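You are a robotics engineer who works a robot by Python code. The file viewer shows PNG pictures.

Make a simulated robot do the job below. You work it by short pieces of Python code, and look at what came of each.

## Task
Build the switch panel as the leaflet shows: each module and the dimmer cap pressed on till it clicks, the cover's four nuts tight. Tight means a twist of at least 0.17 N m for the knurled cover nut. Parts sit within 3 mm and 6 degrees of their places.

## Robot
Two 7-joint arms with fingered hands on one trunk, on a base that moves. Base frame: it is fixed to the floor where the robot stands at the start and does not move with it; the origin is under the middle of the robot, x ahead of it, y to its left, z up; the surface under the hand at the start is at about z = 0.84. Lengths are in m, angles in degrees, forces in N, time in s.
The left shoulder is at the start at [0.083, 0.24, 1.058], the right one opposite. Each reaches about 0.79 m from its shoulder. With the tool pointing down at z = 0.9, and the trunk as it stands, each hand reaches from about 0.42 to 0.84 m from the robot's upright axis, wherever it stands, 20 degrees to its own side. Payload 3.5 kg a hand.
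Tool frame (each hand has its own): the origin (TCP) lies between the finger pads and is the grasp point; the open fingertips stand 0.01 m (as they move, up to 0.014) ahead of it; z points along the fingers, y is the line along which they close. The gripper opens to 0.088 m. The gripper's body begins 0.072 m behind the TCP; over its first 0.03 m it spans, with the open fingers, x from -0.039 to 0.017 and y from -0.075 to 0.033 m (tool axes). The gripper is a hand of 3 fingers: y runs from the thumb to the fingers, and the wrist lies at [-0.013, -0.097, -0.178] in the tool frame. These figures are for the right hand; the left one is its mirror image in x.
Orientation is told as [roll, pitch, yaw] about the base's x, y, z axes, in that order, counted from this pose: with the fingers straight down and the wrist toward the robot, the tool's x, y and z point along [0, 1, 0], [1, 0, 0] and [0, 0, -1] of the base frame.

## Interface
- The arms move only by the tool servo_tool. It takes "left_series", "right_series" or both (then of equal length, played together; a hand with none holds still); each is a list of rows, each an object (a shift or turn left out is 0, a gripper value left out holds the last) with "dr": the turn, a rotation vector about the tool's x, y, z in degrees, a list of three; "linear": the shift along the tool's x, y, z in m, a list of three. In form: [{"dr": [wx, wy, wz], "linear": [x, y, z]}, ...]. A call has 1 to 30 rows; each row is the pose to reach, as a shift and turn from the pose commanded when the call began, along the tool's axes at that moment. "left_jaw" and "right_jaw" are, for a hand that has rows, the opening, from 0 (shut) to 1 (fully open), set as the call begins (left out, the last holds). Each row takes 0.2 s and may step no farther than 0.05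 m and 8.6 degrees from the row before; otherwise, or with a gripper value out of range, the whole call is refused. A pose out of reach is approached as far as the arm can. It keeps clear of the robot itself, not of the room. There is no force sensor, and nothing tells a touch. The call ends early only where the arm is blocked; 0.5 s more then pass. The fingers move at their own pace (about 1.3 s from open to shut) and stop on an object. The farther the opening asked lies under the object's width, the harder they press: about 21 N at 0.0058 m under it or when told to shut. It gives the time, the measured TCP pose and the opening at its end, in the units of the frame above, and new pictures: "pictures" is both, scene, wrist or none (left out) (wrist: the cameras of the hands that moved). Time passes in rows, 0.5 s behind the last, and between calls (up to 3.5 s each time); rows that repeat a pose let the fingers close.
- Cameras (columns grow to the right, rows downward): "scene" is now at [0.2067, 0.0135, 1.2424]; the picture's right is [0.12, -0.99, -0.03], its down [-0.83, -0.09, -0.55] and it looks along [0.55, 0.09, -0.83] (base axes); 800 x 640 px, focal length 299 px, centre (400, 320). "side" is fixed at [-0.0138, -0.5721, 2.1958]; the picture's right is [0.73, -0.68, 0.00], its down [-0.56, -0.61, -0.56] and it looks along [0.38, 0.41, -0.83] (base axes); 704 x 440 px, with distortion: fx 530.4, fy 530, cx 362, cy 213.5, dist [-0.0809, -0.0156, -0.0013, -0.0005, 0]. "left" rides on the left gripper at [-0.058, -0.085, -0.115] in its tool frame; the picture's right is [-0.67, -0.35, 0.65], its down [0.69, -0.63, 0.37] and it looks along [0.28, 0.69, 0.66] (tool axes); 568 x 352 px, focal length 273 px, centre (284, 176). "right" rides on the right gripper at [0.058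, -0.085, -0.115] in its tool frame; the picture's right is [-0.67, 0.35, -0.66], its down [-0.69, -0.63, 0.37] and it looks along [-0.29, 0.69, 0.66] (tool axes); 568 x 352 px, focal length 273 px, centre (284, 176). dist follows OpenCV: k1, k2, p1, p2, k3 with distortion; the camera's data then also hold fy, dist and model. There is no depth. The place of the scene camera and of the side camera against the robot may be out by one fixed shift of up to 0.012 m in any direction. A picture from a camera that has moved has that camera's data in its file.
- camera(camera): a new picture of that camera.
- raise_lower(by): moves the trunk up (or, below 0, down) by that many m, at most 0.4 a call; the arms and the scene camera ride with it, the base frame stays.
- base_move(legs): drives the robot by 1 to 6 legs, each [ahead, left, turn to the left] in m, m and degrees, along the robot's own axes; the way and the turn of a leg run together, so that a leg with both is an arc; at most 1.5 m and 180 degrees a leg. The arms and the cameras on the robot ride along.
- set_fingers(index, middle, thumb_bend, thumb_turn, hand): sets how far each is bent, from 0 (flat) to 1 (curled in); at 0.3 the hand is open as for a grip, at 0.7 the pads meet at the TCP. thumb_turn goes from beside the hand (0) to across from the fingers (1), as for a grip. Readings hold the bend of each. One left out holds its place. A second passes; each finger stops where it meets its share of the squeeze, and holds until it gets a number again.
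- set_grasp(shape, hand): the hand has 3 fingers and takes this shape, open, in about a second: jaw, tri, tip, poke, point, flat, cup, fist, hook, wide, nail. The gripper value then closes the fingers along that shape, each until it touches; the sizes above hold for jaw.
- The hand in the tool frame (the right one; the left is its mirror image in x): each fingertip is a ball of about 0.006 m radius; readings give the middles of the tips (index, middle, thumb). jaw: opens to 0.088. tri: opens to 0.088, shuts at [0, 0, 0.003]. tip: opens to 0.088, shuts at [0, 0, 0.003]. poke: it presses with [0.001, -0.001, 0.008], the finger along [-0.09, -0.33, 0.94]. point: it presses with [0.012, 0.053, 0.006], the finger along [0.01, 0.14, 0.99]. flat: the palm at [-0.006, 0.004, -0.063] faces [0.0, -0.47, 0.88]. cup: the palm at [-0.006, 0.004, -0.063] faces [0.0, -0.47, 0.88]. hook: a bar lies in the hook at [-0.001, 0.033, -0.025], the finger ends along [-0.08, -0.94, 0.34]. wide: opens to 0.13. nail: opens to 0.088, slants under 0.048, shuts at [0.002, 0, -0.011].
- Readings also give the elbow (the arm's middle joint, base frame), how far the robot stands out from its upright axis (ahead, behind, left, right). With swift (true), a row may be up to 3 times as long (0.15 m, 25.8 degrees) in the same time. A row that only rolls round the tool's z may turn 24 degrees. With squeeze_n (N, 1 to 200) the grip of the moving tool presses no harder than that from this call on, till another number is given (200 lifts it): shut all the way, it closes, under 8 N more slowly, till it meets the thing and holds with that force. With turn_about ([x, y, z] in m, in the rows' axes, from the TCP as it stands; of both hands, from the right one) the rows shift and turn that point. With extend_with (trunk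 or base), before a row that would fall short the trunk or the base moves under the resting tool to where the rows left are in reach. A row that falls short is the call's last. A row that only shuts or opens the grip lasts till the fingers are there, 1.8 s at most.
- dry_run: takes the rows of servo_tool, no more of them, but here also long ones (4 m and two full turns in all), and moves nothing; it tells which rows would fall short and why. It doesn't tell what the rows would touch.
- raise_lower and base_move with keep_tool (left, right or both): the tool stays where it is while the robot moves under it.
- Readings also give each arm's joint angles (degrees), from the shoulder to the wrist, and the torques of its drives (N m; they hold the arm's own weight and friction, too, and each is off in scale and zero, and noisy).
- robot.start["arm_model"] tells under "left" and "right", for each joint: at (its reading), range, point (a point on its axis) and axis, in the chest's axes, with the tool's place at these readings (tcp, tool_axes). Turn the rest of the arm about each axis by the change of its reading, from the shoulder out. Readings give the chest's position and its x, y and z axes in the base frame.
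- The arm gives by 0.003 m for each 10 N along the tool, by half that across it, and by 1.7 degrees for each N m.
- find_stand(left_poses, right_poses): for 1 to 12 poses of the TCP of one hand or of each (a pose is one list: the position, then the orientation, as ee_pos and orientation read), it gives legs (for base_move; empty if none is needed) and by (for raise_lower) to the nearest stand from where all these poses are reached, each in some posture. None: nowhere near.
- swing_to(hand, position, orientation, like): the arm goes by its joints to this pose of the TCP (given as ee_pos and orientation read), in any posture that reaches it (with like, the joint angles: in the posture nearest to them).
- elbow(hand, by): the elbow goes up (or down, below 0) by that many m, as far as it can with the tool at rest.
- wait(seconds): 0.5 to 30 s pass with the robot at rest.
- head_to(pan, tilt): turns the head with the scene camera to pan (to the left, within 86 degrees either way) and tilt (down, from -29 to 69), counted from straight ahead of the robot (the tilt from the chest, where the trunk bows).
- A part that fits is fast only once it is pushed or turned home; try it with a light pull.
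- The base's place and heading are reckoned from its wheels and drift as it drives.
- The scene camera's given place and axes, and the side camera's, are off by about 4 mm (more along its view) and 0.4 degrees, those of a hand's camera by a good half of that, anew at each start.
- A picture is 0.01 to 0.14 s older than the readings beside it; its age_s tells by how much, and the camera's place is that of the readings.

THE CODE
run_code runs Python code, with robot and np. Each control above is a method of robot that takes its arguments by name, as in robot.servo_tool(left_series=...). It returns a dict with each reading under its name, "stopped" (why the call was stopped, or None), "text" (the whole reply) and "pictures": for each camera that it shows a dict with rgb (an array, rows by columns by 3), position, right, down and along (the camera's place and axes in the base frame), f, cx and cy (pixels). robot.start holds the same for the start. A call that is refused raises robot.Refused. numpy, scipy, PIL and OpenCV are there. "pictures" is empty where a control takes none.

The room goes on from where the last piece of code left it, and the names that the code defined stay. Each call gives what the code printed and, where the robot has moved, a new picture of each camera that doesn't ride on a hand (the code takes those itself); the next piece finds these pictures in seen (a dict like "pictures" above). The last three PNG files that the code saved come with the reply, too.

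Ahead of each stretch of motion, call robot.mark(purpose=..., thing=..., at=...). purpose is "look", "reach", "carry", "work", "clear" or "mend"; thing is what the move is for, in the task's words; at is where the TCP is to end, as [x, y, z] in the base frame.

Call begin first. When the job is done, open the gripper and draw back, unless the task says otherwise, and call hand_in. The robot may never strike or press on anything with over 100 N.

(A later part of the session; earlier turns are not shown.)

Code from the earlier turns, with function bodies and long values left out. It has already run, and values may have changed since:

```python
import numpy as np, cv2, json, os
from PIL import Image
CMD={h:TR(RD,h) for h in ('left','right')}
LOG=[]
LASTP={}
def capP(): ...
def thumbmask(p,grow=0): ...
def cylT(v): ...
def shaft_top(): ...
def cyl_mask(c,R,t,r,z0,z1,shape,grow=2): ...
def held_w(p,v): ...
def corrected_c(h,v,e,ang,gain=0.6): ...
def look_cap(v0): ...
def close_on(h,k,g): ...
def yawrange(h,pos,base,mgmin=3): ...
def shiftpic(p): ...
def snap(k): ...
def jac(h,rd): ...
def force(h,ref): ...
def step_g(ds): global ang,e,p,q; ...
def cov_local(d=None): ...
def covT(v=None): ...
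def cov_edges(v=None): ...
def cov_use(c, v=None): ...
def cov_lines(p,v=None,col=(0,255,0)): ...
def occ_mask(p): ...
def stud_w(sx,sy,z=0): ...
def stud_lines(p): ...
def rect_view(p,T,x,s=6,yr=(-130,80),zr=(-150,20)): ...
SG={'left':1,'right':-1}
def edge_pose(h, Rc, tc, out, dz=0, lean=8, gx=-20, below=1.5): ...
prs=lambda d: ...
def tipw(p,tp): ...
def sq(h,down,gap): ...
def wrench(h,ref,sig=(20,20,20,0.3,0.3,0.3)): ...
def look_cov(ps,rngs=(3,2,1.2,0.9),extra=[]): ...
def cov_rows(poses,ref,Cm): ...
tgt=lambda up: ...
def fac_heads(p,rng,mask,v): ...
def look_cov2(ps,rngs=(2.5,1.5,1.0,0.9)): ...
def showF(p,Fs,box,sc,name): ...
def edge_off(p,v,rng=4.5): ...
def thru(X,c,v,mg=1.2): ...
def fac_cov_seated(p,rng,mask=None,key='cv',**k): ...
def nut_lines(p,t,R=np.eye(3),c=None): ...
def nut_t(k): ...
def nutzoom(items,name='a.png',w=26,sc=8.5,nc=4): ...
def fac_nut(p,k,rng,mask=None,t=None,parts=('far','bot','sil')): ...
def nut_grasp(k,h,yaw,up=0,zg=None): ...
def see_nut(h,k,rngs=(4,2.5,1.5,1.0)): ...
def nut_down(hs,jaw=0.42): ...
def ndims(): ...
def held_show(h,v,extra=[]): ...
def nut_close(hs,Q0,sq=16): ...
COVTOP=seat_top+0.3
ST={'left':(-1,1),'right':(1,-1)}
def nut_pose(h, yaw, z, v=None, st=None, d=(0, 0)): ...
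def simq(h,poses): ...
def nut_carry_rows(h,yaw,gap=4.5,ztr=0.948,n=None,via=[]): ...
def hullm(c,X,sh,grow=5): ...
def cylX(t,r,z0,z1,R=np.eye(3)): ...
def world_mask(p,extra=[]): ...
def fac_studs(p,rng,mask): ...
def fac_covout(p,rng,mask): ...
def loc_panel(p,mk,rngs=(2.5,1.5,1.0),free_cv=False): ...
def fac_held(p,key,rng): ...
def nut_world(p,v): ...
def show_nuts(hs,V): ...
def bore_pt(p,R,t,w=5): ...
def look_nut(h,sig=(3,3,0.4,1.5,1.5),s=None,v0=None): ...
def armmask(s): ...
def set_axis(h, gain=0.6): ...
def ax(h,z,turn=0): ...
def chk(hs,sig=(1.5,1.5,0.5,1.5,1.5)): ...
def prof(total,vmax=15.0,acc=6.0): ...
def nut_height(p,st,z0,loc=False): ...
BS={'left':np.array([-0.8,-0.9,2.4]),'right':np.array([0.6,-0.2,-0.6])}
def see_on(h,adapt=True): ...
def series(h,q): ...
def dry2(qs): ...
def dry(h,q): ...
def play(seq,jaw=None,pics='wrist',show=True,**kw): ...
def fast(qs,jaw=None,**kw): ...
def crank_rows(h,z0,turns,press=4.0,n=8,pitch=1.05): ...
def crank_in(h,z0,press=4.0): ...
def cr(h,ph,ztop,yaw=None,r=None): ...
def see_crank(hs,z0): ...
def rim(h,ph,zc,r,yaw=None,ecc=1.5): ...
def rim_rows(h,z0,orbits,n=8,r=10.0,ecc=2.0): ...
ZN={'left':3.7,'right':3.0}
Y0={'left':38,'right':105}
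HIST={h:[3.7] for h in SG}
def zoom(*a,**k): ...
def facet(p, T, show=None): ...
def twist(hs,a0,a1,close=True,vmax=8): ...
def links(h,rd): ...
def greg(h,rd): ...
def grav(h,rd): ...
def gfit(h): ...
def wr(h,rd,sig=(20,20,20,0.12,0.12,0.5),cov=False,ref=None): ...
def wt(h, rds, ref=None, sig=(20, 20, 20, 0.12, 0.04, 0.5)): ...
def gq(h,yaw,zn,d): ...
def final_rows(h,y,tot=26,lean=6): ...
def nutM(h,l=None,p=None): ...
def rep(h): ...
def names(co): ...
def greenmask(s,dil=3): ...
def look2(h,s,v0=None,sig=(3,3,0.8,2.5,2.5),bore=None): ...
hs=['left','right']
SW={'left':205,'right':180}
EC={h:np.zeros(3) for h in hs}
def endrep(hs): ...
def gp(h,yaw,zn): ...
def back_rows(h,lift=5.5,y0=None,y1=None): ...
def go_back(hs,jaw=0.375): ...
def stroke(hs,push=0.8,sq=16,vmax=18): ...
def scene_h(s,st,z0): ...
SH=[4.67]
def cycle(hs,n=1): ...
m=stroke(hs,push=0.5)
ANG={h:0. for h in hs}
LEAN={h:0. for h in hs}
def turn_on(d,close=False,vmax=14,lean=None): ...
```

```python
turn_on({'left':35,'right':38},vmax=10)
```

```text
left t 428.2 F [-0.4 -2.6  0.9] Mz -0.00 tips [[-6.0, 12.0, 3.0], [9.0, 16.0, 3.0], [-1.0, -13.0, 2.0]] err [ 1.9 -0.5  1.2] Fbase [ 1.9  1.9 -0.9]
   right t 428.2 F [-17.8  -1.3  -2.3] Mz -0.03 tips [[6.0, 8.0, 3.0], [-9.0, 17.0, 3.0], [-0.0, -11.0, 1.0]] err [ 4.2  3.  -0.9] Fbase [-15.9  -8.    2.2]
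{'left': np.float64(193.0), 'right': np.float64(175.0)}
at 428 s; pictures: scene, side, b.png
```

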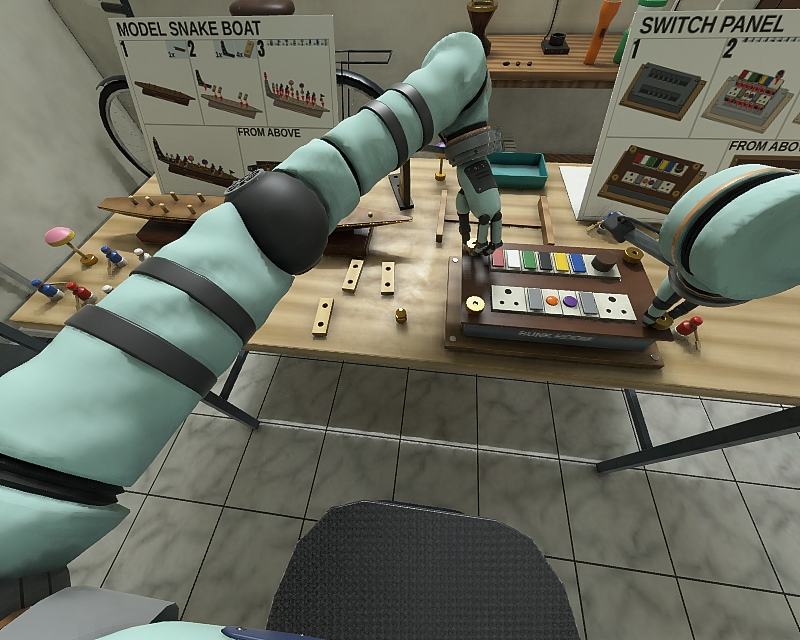

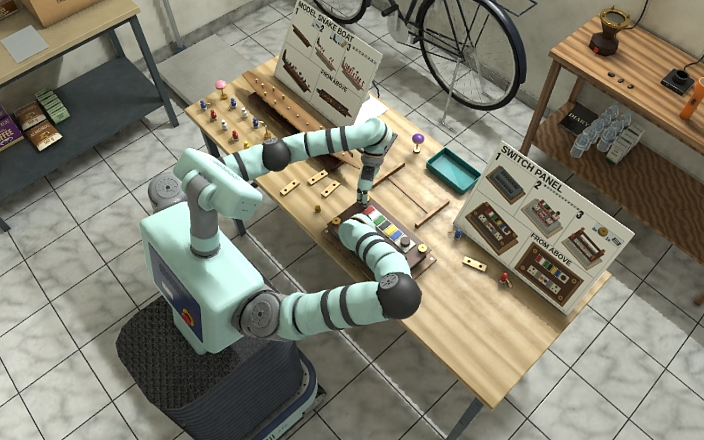

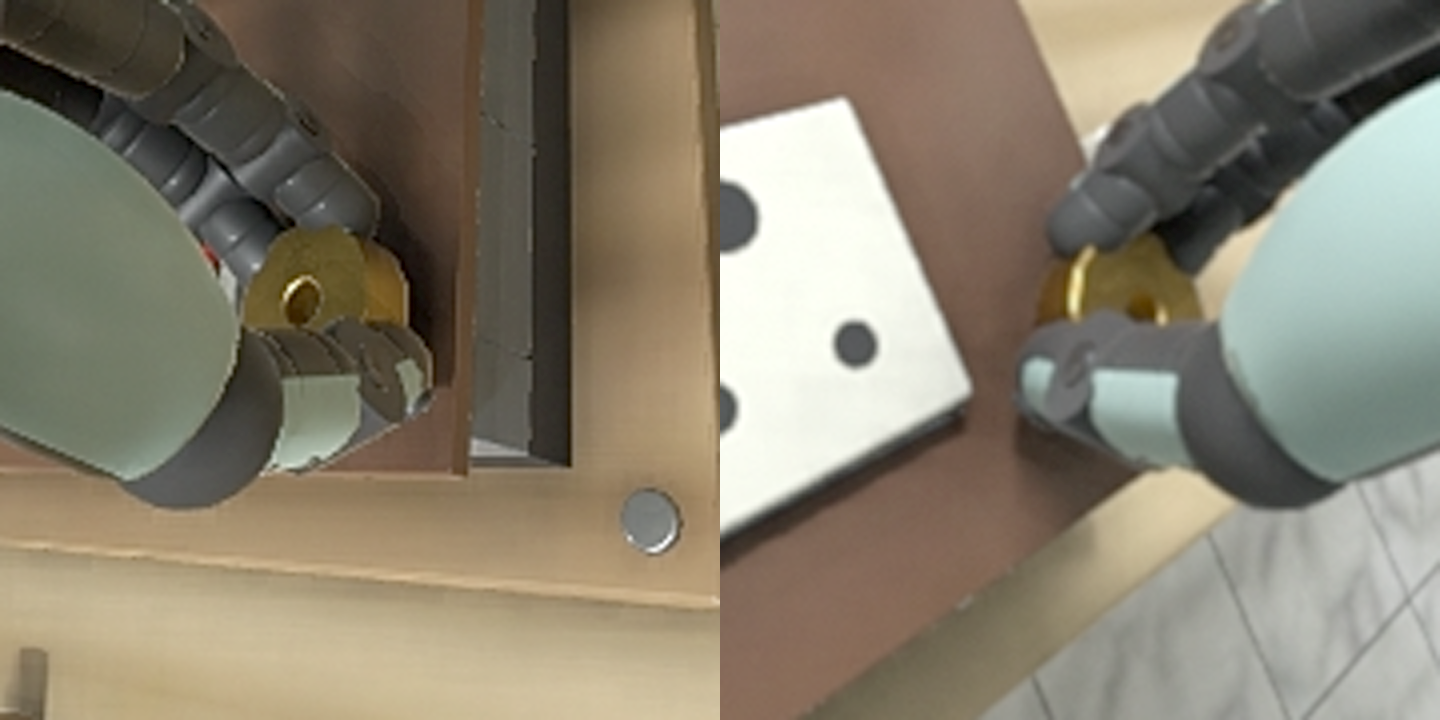

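```python
ZN['left']=2.2; ZN['right']=2.35
def go_back2(hs,jaw=0.375):
    robot.mark(purpose='work',thing='cover nut',at=list(gp(hs[-1],Y0[hs[-1]],ZN[hs[-1]])[0]))
    fast({h:back_rows(h,lift=6,y1=Y0[h]-ANG[h]) for h in hs},jaw={h:jaw for h in hs},show=False); o={h:see_on(h) for h in hs}
    for h in hs:
        HIST[h].append(float(o[h][0])); d=0.3*(o[h][1]-BS[h]); BS[h]=BS[h]+d; EC[h]=EC[h]+d*[1,1,0]; print('      open F',wt(h,LOG[-1])[0][:3].round(1)); ANG[h]=0.; LEAN[h]=0.
    Image.fromarray(np.hstack([o[h][2] for h in hs])).save('b.png'); return o
go_back2(hs); s=snap('scene'); print([scene_h(s,st,z)[0] for st,z in(((1,1),2),((-1,1),2),((1,-1),2))])
F0={h:facet(LASTP[h],np.r_[stud_w(*ST[h])[:2],COVTOP+HIST[h][-1]]) for h in SG}
Image.fromarray(np.hstack([F0['left'],F0['right']])).save('a.png')
```

```text
left nut height 2.61 side -0.42 in hand [  0.1   1.8 -12.4] true-cmd [-0.  -0.   2.2]
right nut height 2.34 side 0.02 in hand [ -0.2  -1.7 -13.2] true-cmd [ 0.9  0.9 -0.8]
      open F [-0.5 -0.   0.2]
      open F [-0.5  0.   0.1]
[np.float64(1.62), np.float64(1.77), np.float64(1.96)]
at 432 s; pictures: scene, side, b.png, a.png
```

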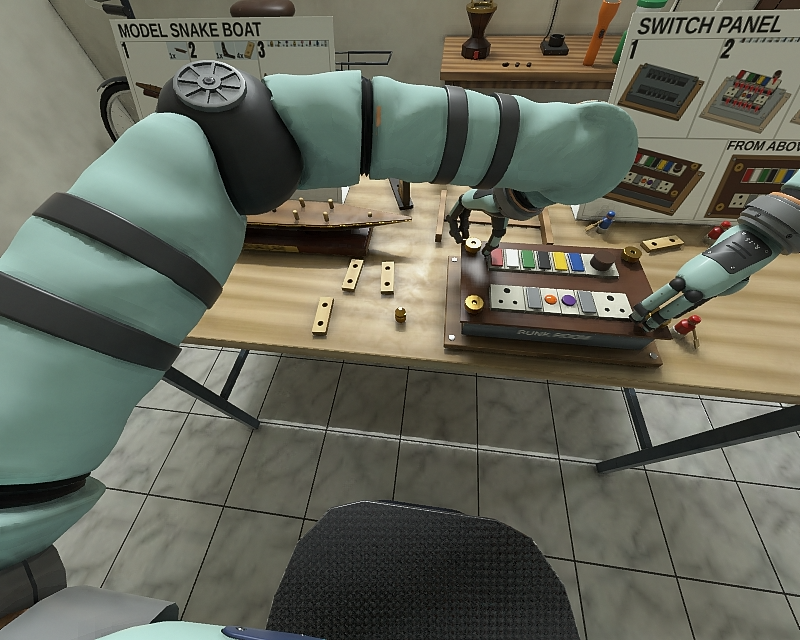

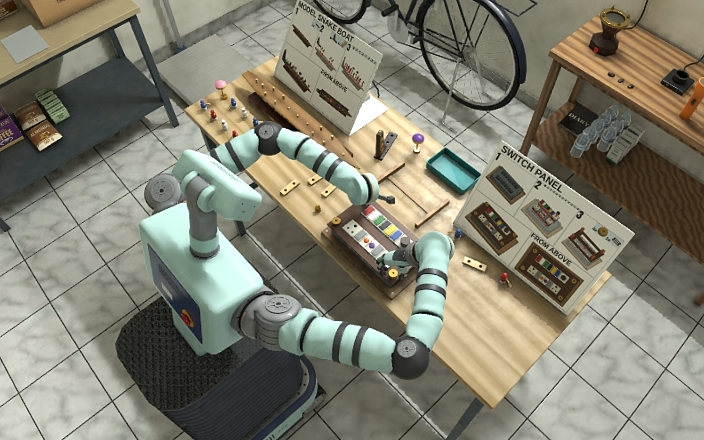

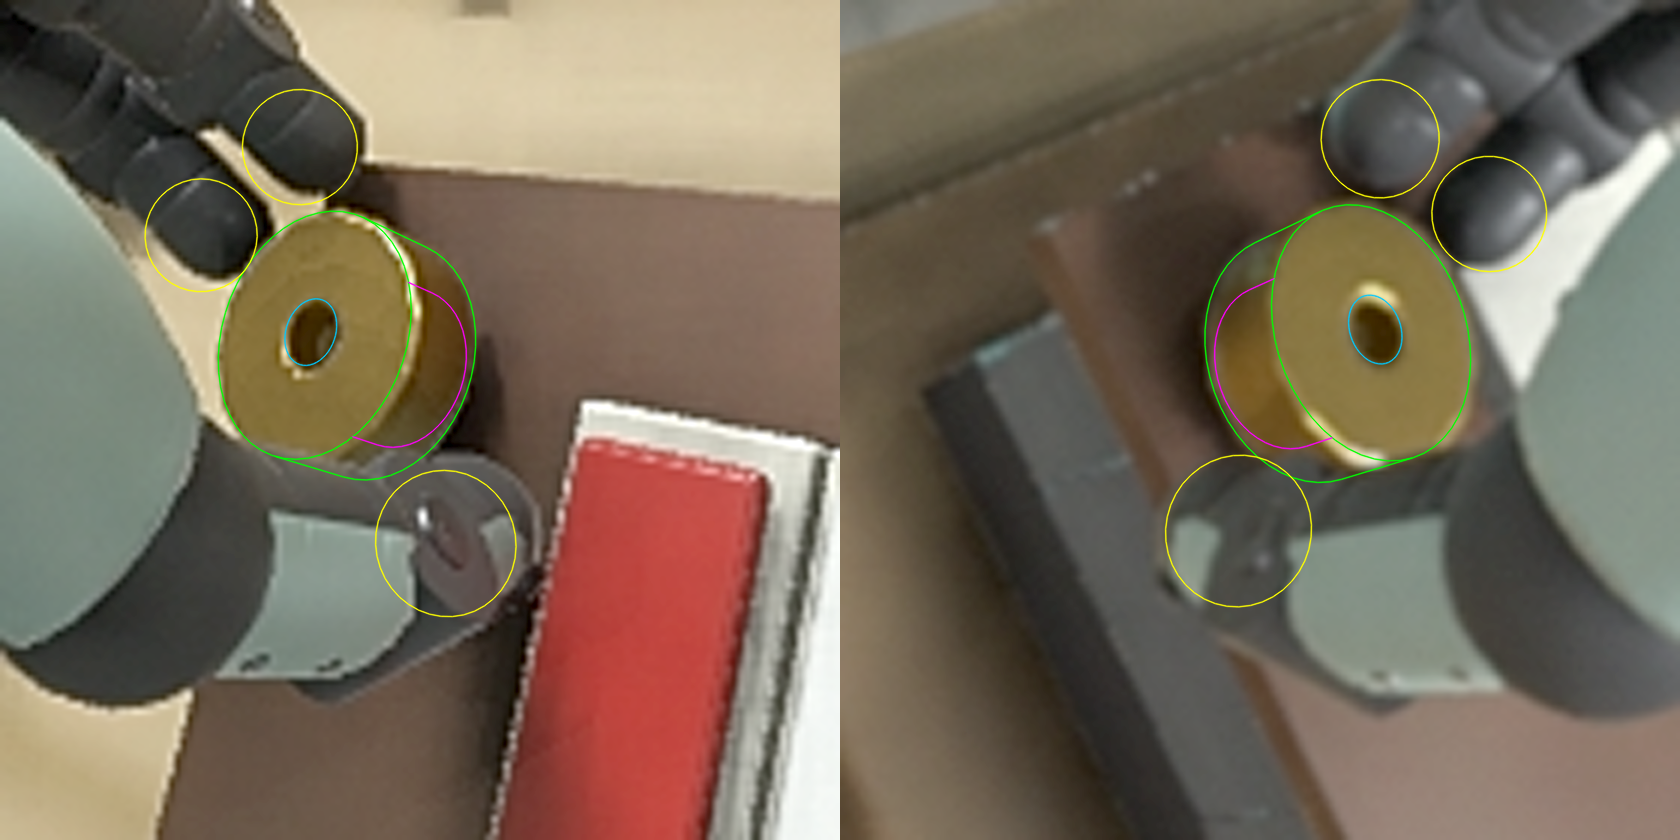

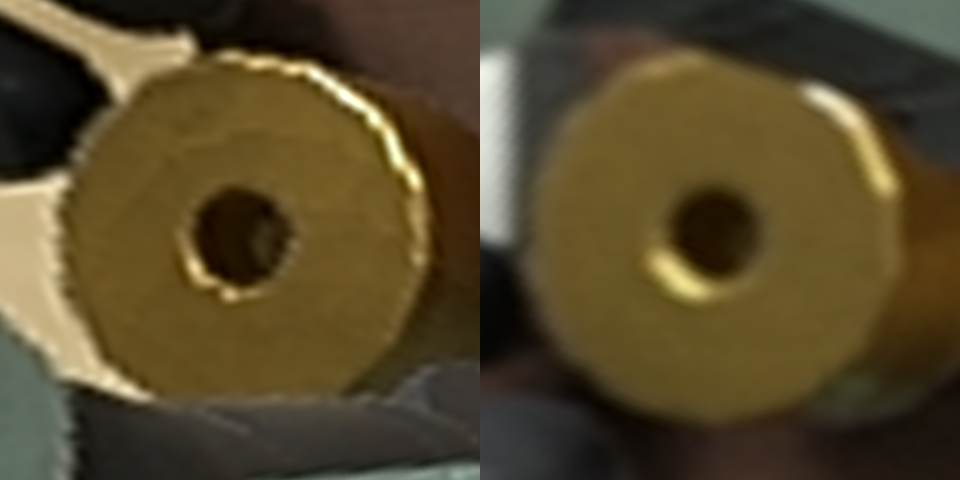

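```python
def turn_on(d,close=False,vmax=14,lean=None,sq=16,side=None):
    th=prof(max(d.values()),vmax,5); qs={}
    for h in d:
        A=ANG[h]+th*d[h]/th[-1]; l1=LEAN[h] if lean is None else lean.get(h,LEAN[h]); Ls=[LEAN[h]+(l1-LEAN[h])*min(1,(i+1)/3) for i in range(len(A))]
        qs[h]=([CMD[h]] if close else [])+[gq(h,Y0[h]-a,ZN[h]-0.5*a/180,[0,-l]) for a,l in zip(A,Ls)]; ANG[h]=A[-1]; LEAN[h]=Ls[-1]
    robot.mark(purpose='work',thing='cover nut',at=list(qs[h][-1][0]))
    fast(qs,jaw={h:0.0 for h in d},squeeze_n=sq,show=False); endrep(list(d)); print(ANG)
    Image.fromarray(np.hstack([zoom(LASTP[h],x0,150,x0+180,330,4,'b.png',gamma=0.7) for h,x0 in (('left',210),('right',180)) if h in d])).save('b.png')
ZN['left']=2.0; ZN['right']=2.0
turn_on({'left':85,'right':85},close=True)
```

```text
left t 435.6 F [ 4.6 -5.3 -0.6] Mz 0.08 tips [[-5.0, 14.0, 3.0], [10.0, 15.0, 2.0], [-2.0, -14.0, 2.0]] err [-0.2 -1.   1.7] Fbase [-1.5  6.8  0.5]
   right t 435.6 F [-3.7 -1.1  1.2] Mz -0.03 tips [[5.0, 13.0, 4.0], [-9.0, 14.0, 2.0], [1.0, -14.0, 2.0]] err [-0.4  2.2 -0.5] Fbase [ 1.  -3.8 -1.2]
{'left': np.float64(85.0), 'right': np.float64(85.0)}
at 436 s; pictures: scene, side, b.png
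```

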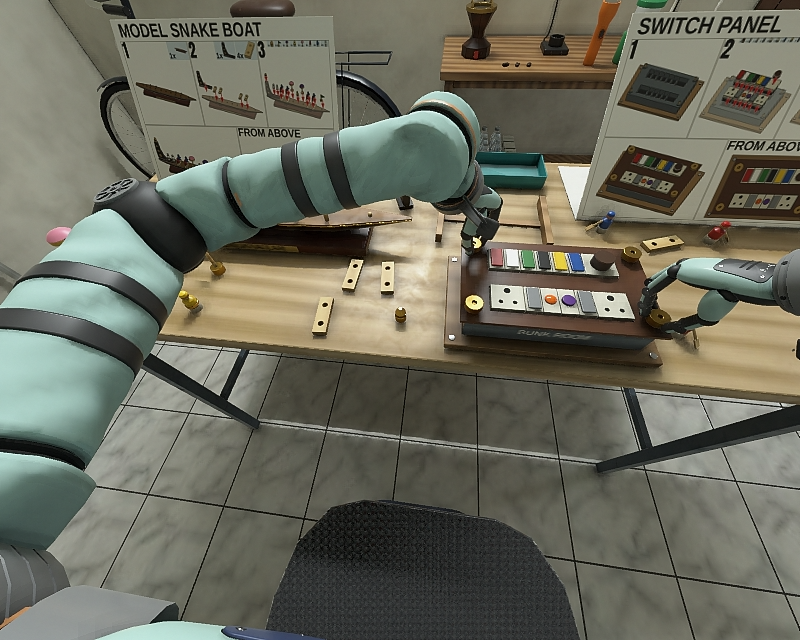

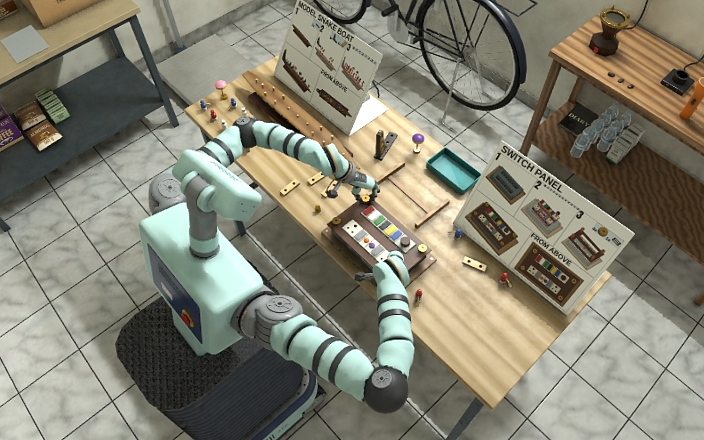

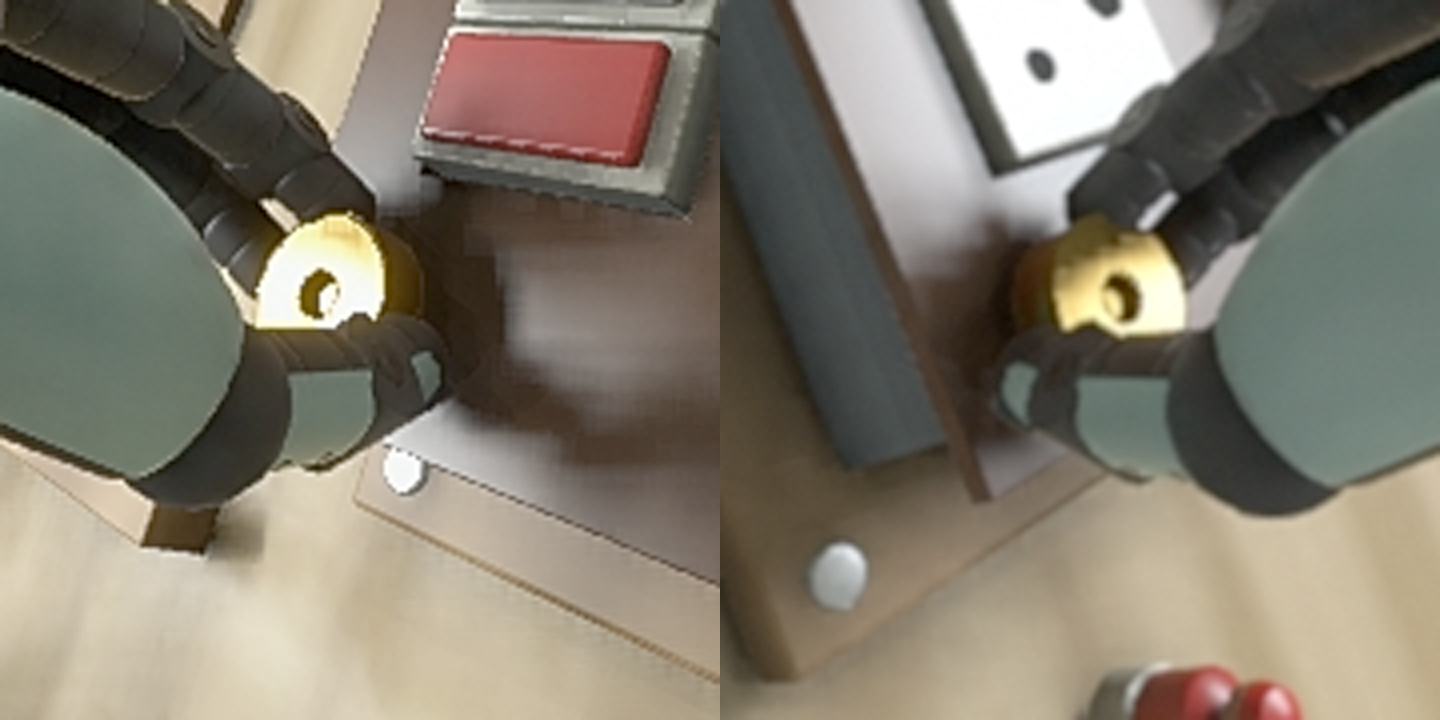

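```python
turn_on({'left':27,'right':36},vmax=10)
```

```text
left t 437.5 F [ 4.5 -6.  -0.5] Mz 0.14 tips [[-5.0, 14.0, 3.0], [10.0, 16.0, 4.0], [-1.0, -14.0, 2.0]] err [-0.9 -2.5  2.5] Fbase [1.5 7.4 0.4]
   right t 437.5 F [-6.3 -1.1  1.5] Mz 0.02 tips [[5.0, 13.0, 4.0], [-9.0, 14.0, 2.0], [-1.0, -14.0, 2.0]] err [0.6 2.1 0.4] Fbase [-1.6 -6.1 -1.6]
{'left': np.float64(112.0), 'right': np.float64(121.0)}
at 437 s; pictures: scene, side, b.png
```

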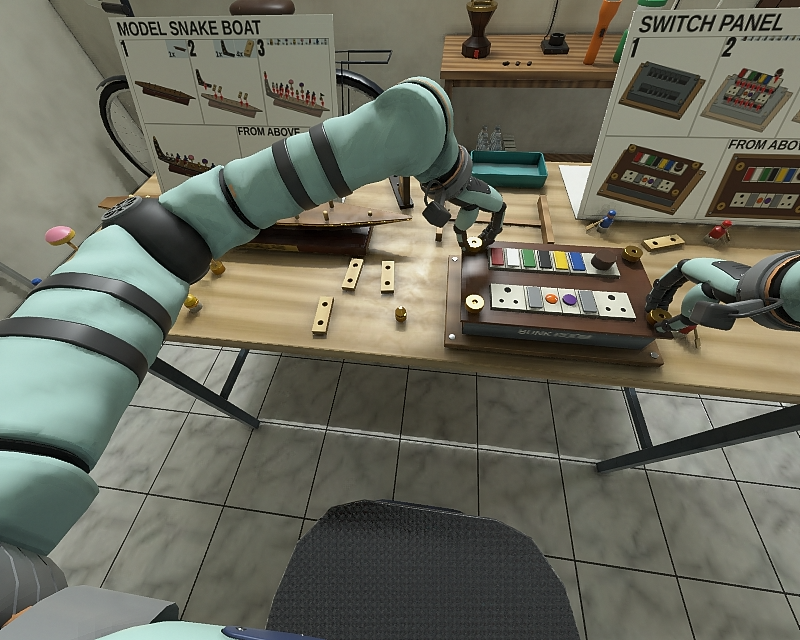

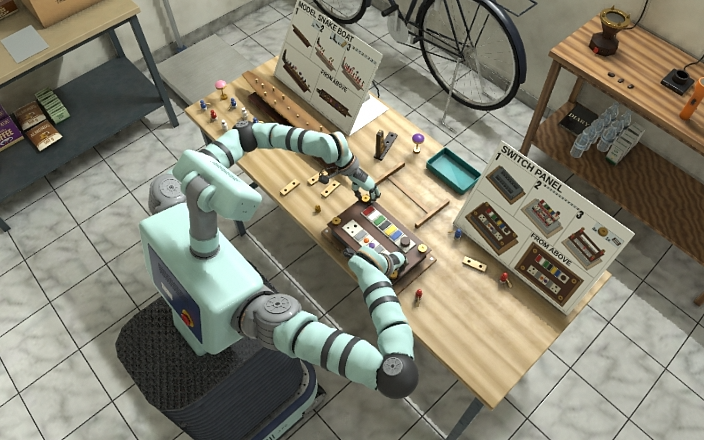

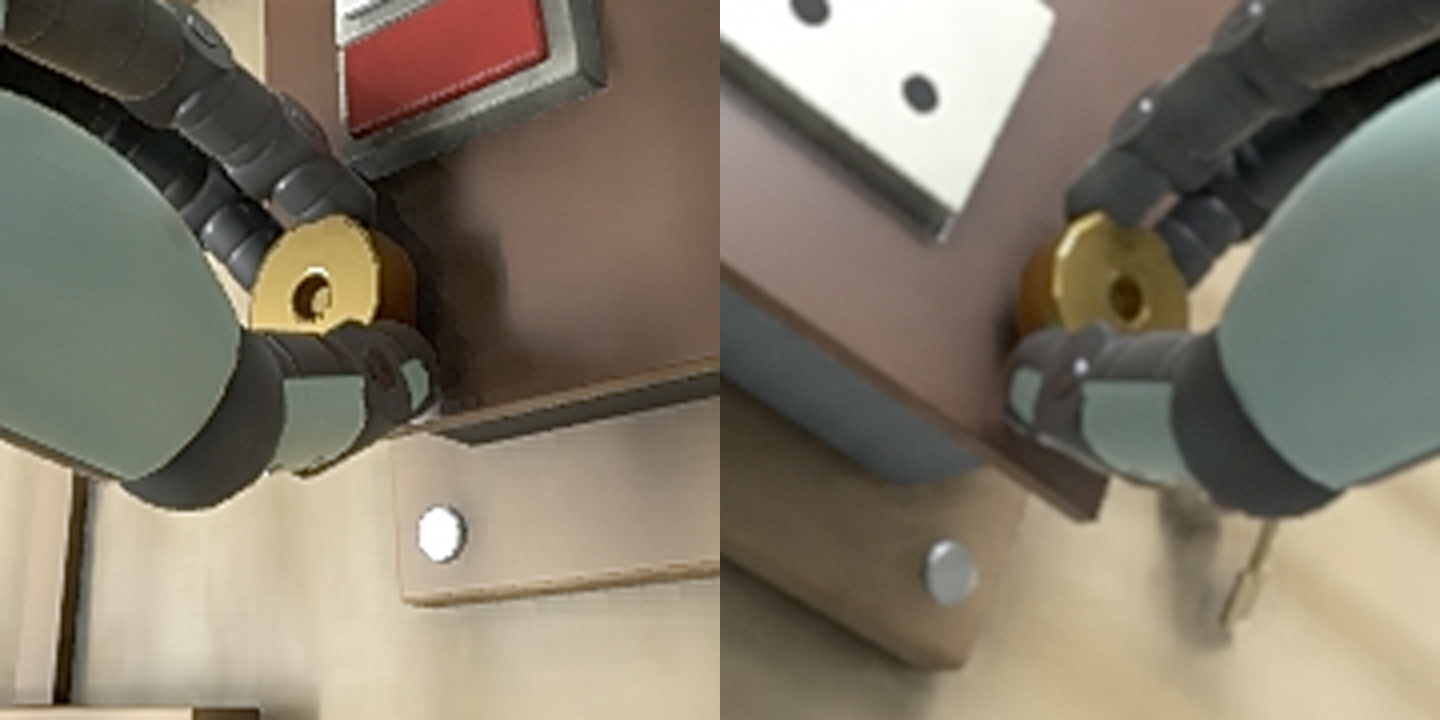

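```python
turn_on({'left':24,'right':30},vmax=10)
```

```text
left t 438.7 F [ 1.1 -4.6  0.2] Mz 0.17 tips [[-4.0, 14.0, 3.0], [11.0, 15.0, 4.0], [-1.0, -13.0, 1.0]] err [ 0.2 -2.2  1.2] Fbase [ 0.9  4.7 -0.2]
   right t 438.7 F [-6.6 -0.3 -0.1] Mz 0.03 tips [[5.0, 13.0, 4.0], [-9.0, 14.0, 2.0], [-1.0, -15.0, 2.0]] err [ 0.9  1.3 -0.5] Fbase [-4.1 -5.2  0. ]
{'left': np.float64(136.0), 'right': np.float64(151.0)}
at 439 s; pictures: scene, side, b.png
```

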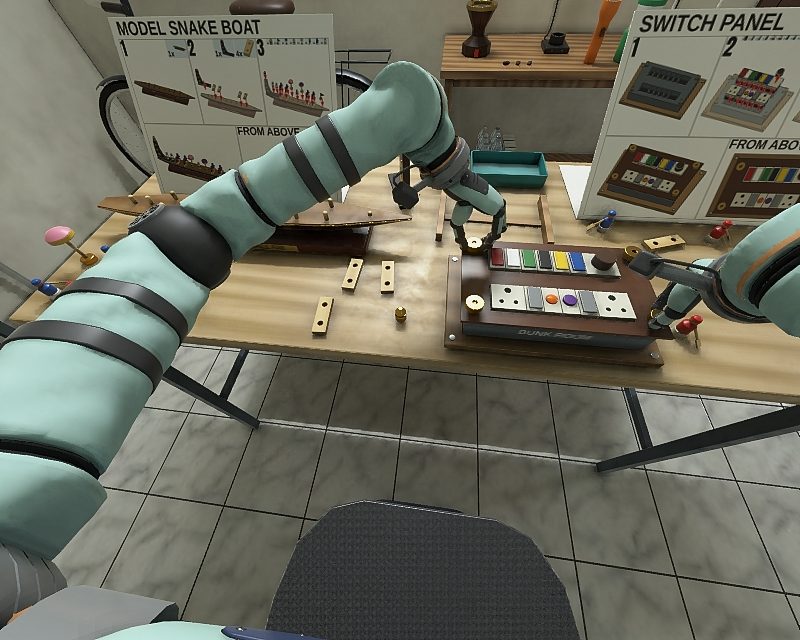

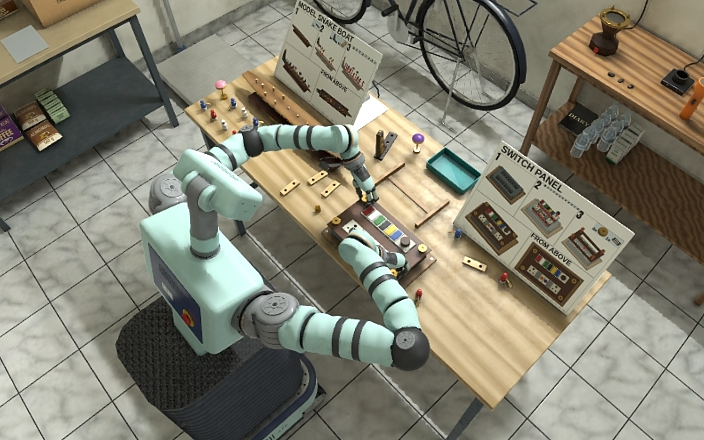

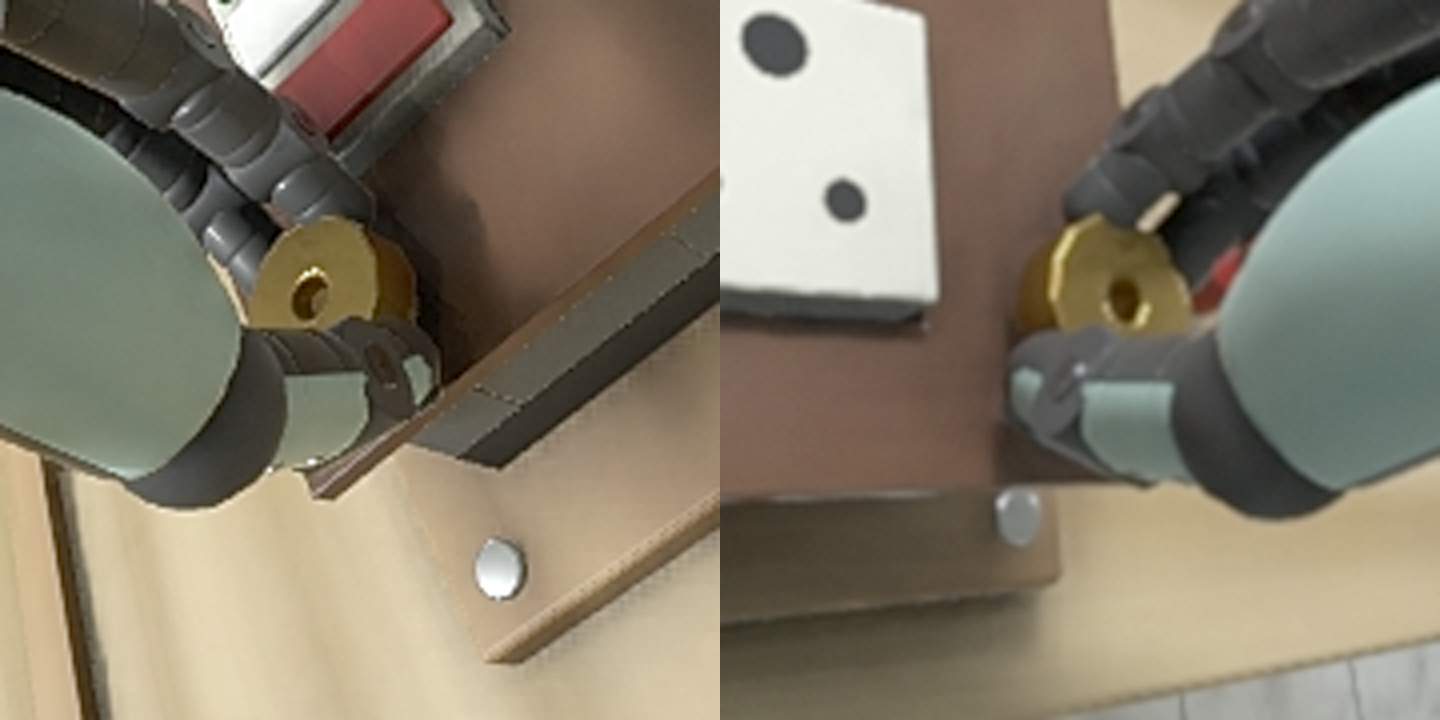

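```python
turn_on({'left':26,'right':29},vmax=10)
```

```text
left t 440.1 F [ 0.3 -4.2 -0.5] Mz 0.21 tips [[-4.0, 14.0, 3.0], [10.0, 15.0, 3.0], [-2.0, -13.0, 2.0]] err [-0.  -2.1  1. ] Fbase [1.9 3.7 0.5]
   right t 440.1 F [-5.  -0.4  0.5] Mz 0.02 tips [[5.0, 13.0, 4.0], [-8.0, 15.0, 2.0], [-0.0, -14.0, 2.0]] err [ 1.   1.6 -1.1] Fbase [-4.7 -1.8 -0.5]
{'left': np.float64(162.0), 'right': np.float64(180.0)}
at 440 s; pictures: scene, side, b.png
```

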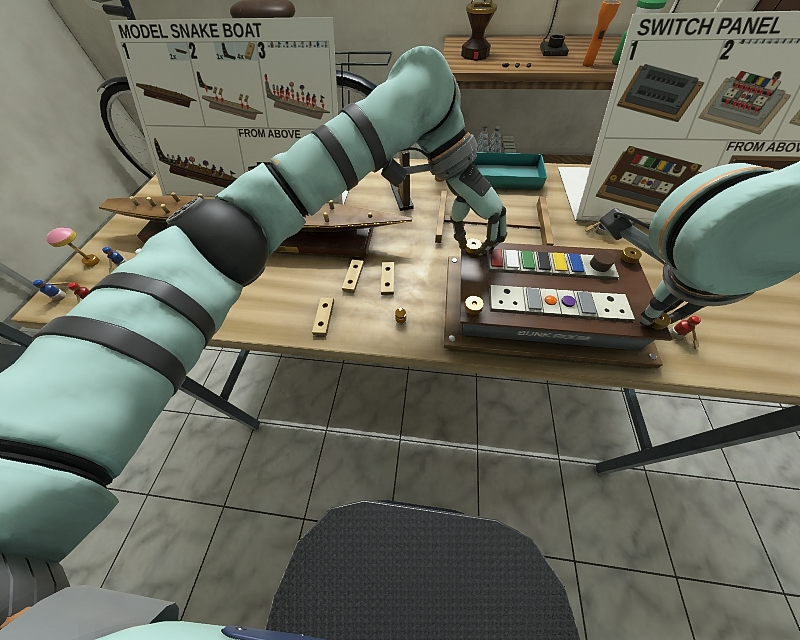

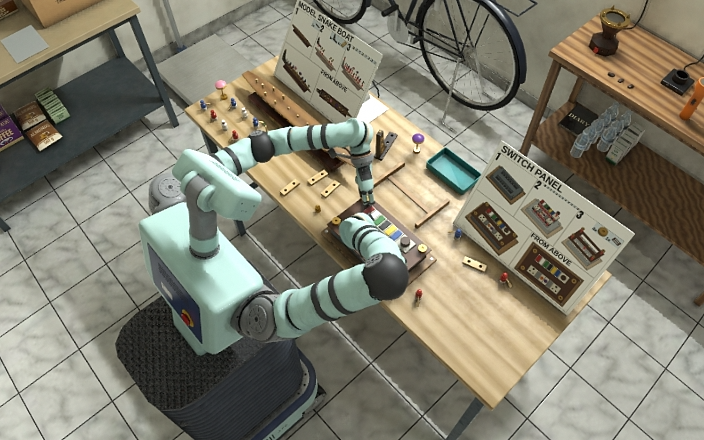

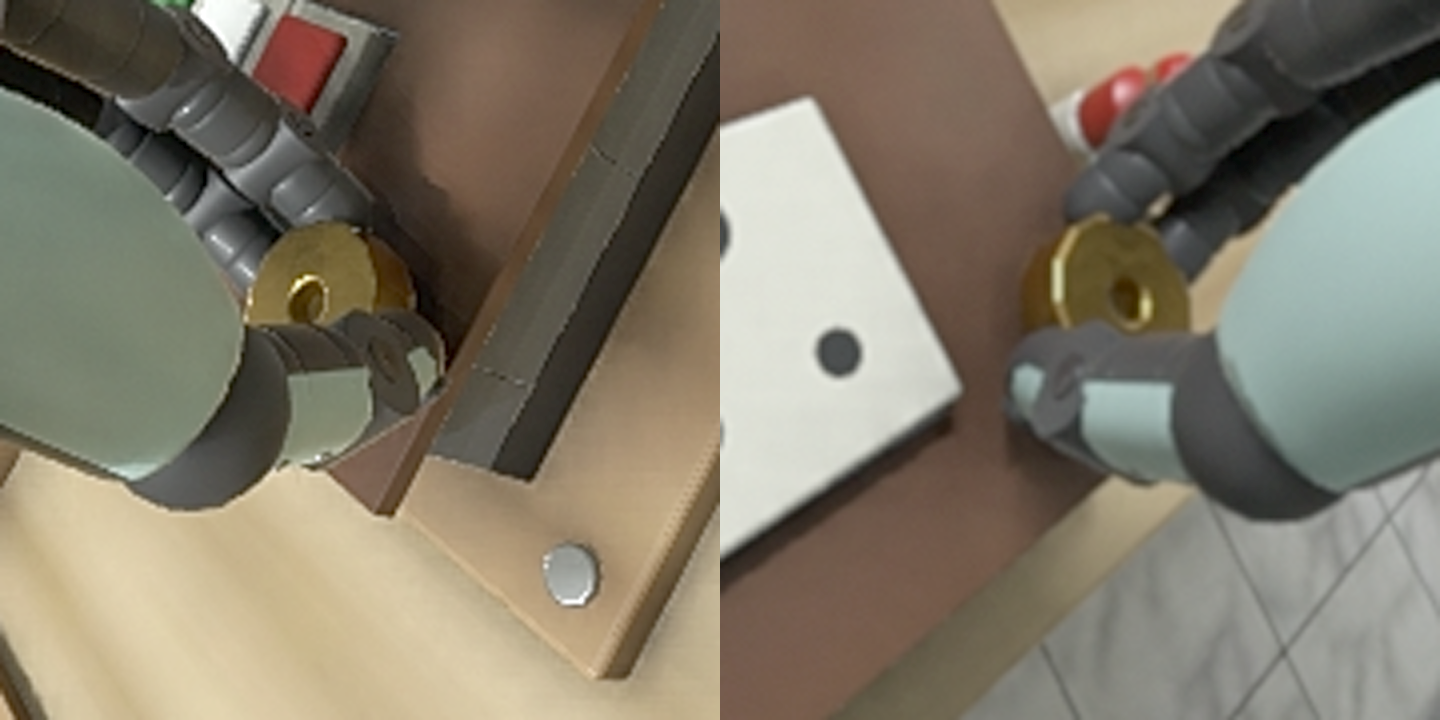

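```python
h='left'; A=ANG[h]+prof(32,4,2); ql=[gq(h,Y0[h]-a,ZN[h]-0.5*a/180,[0,-min(2,0.5*i)]) for i,a in enumerate(A)]; ANG[h]=A[-1]; LEAN[h]=2
ZN['right']=2.0; qr=back_rows('right',lift=6,y1=Y0['right']-ANG['right']); print(len(ql),len(qr))
robot.mark(purpose='work',thing='cover nut',at=list(ql[-1][0]))
fast({'left':ql,'right':qr},jaw={'left':0.0,'right':0.375},squeeze_n=200,show=False); endrep(['left']); ANG['right']=0.
o=see_on('right'); print('open',wt('right',LOG[-1])[0].round(2))
F0['right']=facet(LASTP['right'],np.r_[stud_w(*ST['right'])[:2],COVTOP+o[0]])
Image.fromarray(np.hstack([zoom(LASTP['left'],210,150,390,330,4,'a.png',gamma=0.7),cv2.resize(F0['right'],(720,720))])).save('a.png')
```

```text
9 14
   left t 444.2 F [10.4 -4.8  1.3] Mz -0.07 tips [[-8.0, 5.0, 2.0], [10.0, 16.0, 5.0], [-9.0, -1.0, -0.0]] err [-1.1 -0.1  1.8] Fbase [ 9.8 -6.  -1.3]
right nut height 2.06 side -0.15 in hand [  0.6  -1.3 -12.5] true-cmd [ 1.3  0.4 -1.2]
open [-0.96 -0.4  -0.56  0.05  0.01 -0.01]
at 444 s; pictures: scene, side, b.png, a.png
```

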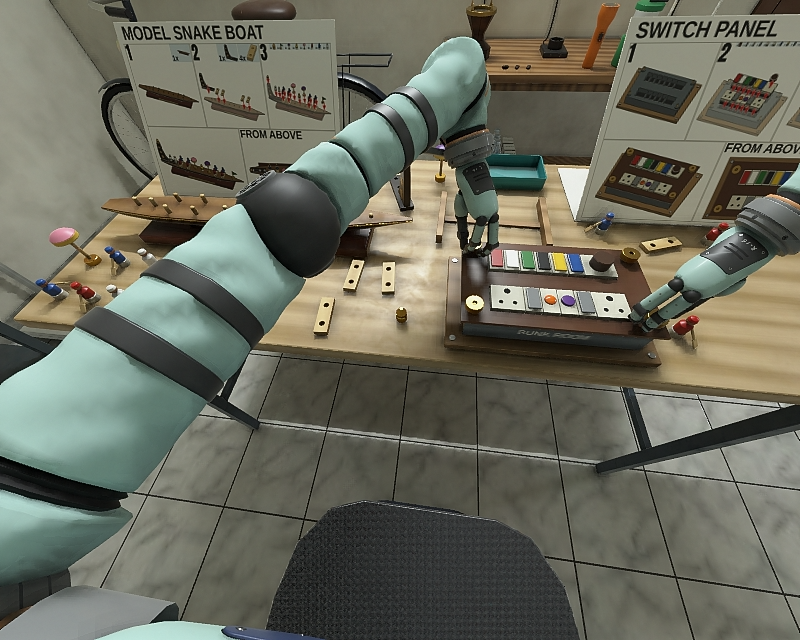

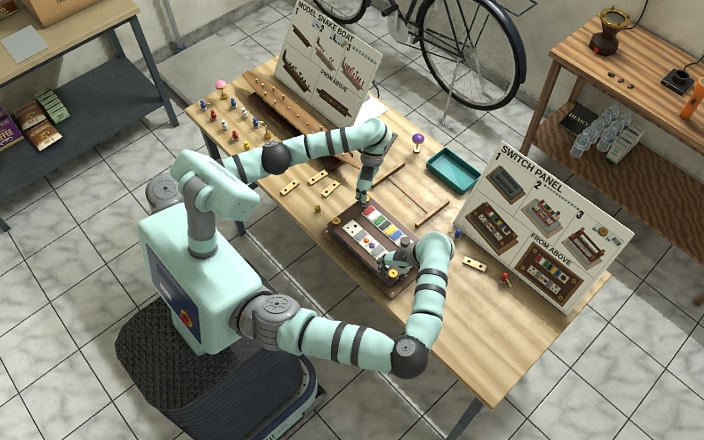

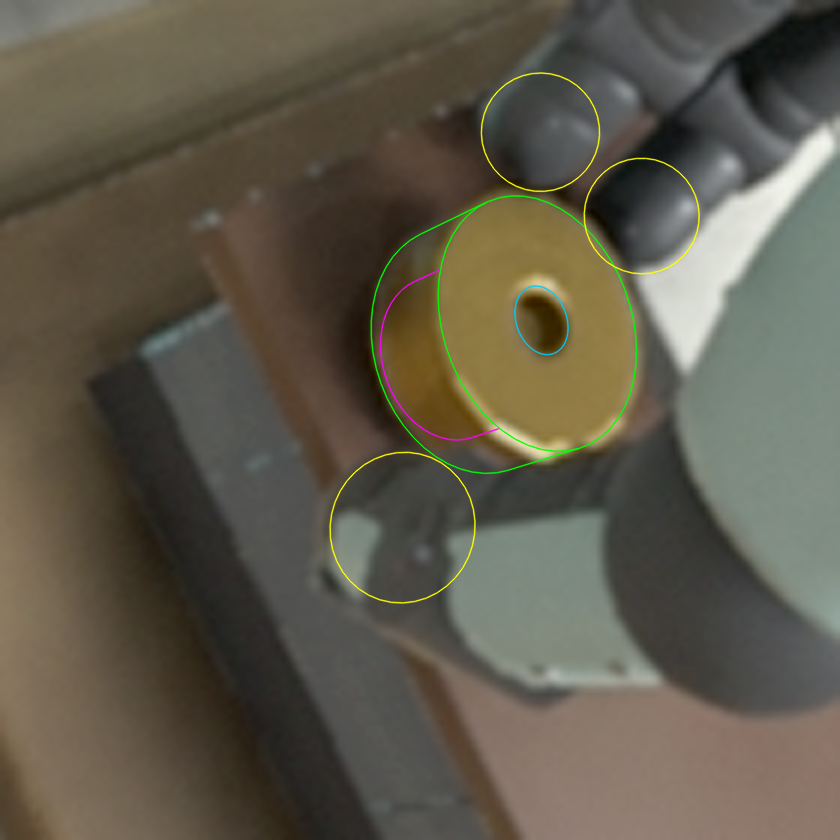

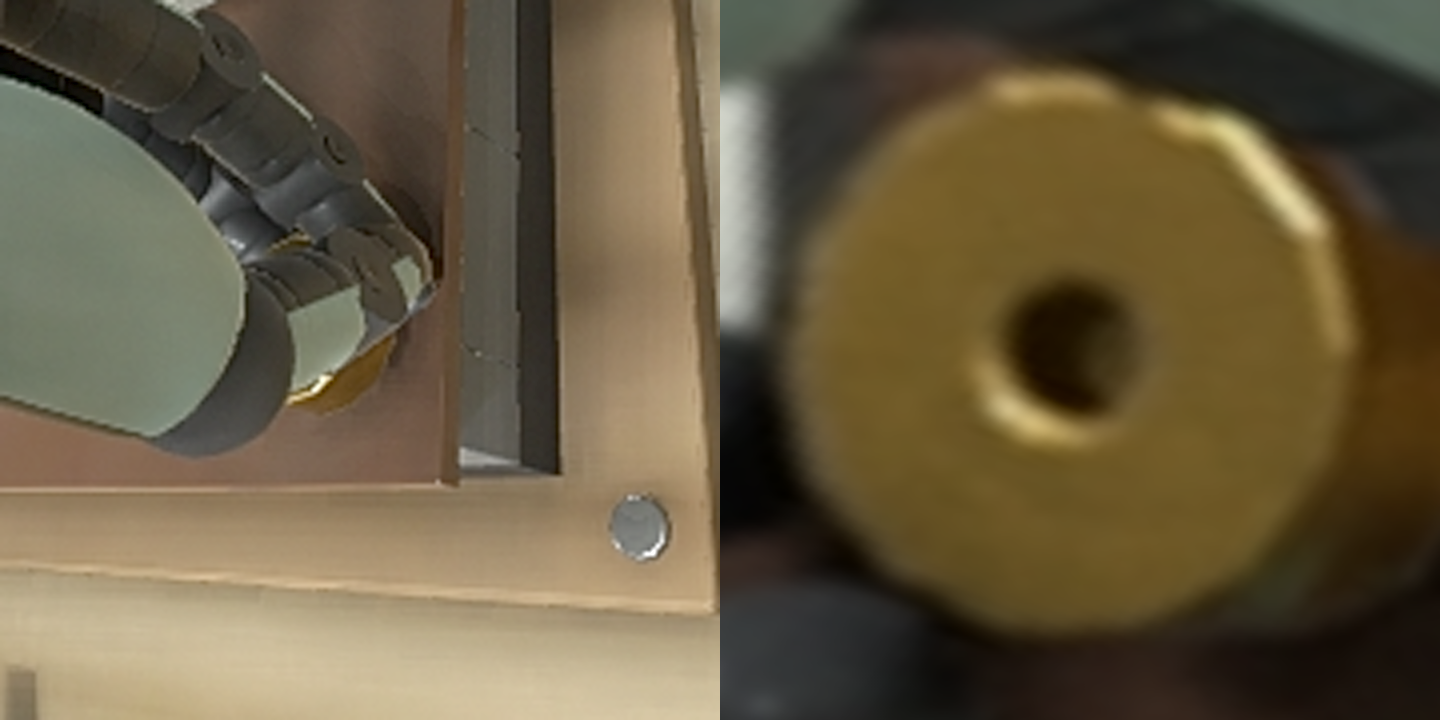

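```python
ZN['left']=2.0; ql=back_rows('left',lift=6.5,y1=Y0['left']-ANG['left'],y0=Y0['left']-50); ql=ql[:2]+[ql[1]]+ql[2:]
h='right'; ZN[h]=1.7; HIST[h].append(2.06); A=prof(50,10,4); qr=[gp(h,Y0[h],ZN[h])]*4+[gq(h,Y0[h]-a,ZN[h]-0.5*a/180,[0,0]) for a in A]; ANG[h]=50.; LEAN[h]=0.
robot.mark(purpose='work',thing='cover nut',at=list(qr[-1][0]))
fast({'left':ql,'right':qr},jaw={'left':0.375,'right':0.0},squeeze_n=16,show=False); endrep(['right']); ANG['left']=50.; LEAN['left']=0.
o=see_on('left'); print('open',wt('left',LOG[-1])[0].round(2)); s=snap('scene'); print(scene_h(s,(1,1),1.5))
F0['left']=facet(LASTP['left'],np.r_[stud_w(*ST['left'])[:2],COVTOP+o[0]])
Image.fromarray(np.hstack([cv2.resize(F0['left'],(720,720)),zoom(LASTP['right'],180,150,360,330,4,'a.png',gamma=0.7)])).save('a.png')
```

```text
right t 447.1 F [-3.7  0.2 -0.9] Mz -0.01 tips [[6.0, 13.0, 3.0], [-10.0, 15.0, 4.0], [-2.0, -16.0, 2.0]] err [-0.5  0.  -0.9] Fbase [ 3.5 -1.3  1. ]
left nut height 1.88 side -0.08 in hand [  1.8   0.4 -12.9] true-cmd [-0.3 -0.1  2.2]
open [-0.53  1.01  0.62  0.07 -0.    0.03]
(np.float64(1.99), array([0.03, 0.18]), 8, array([ 1.09, -4.15]))
at 447 s; pictures: scene, side, b.png, a.png
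```

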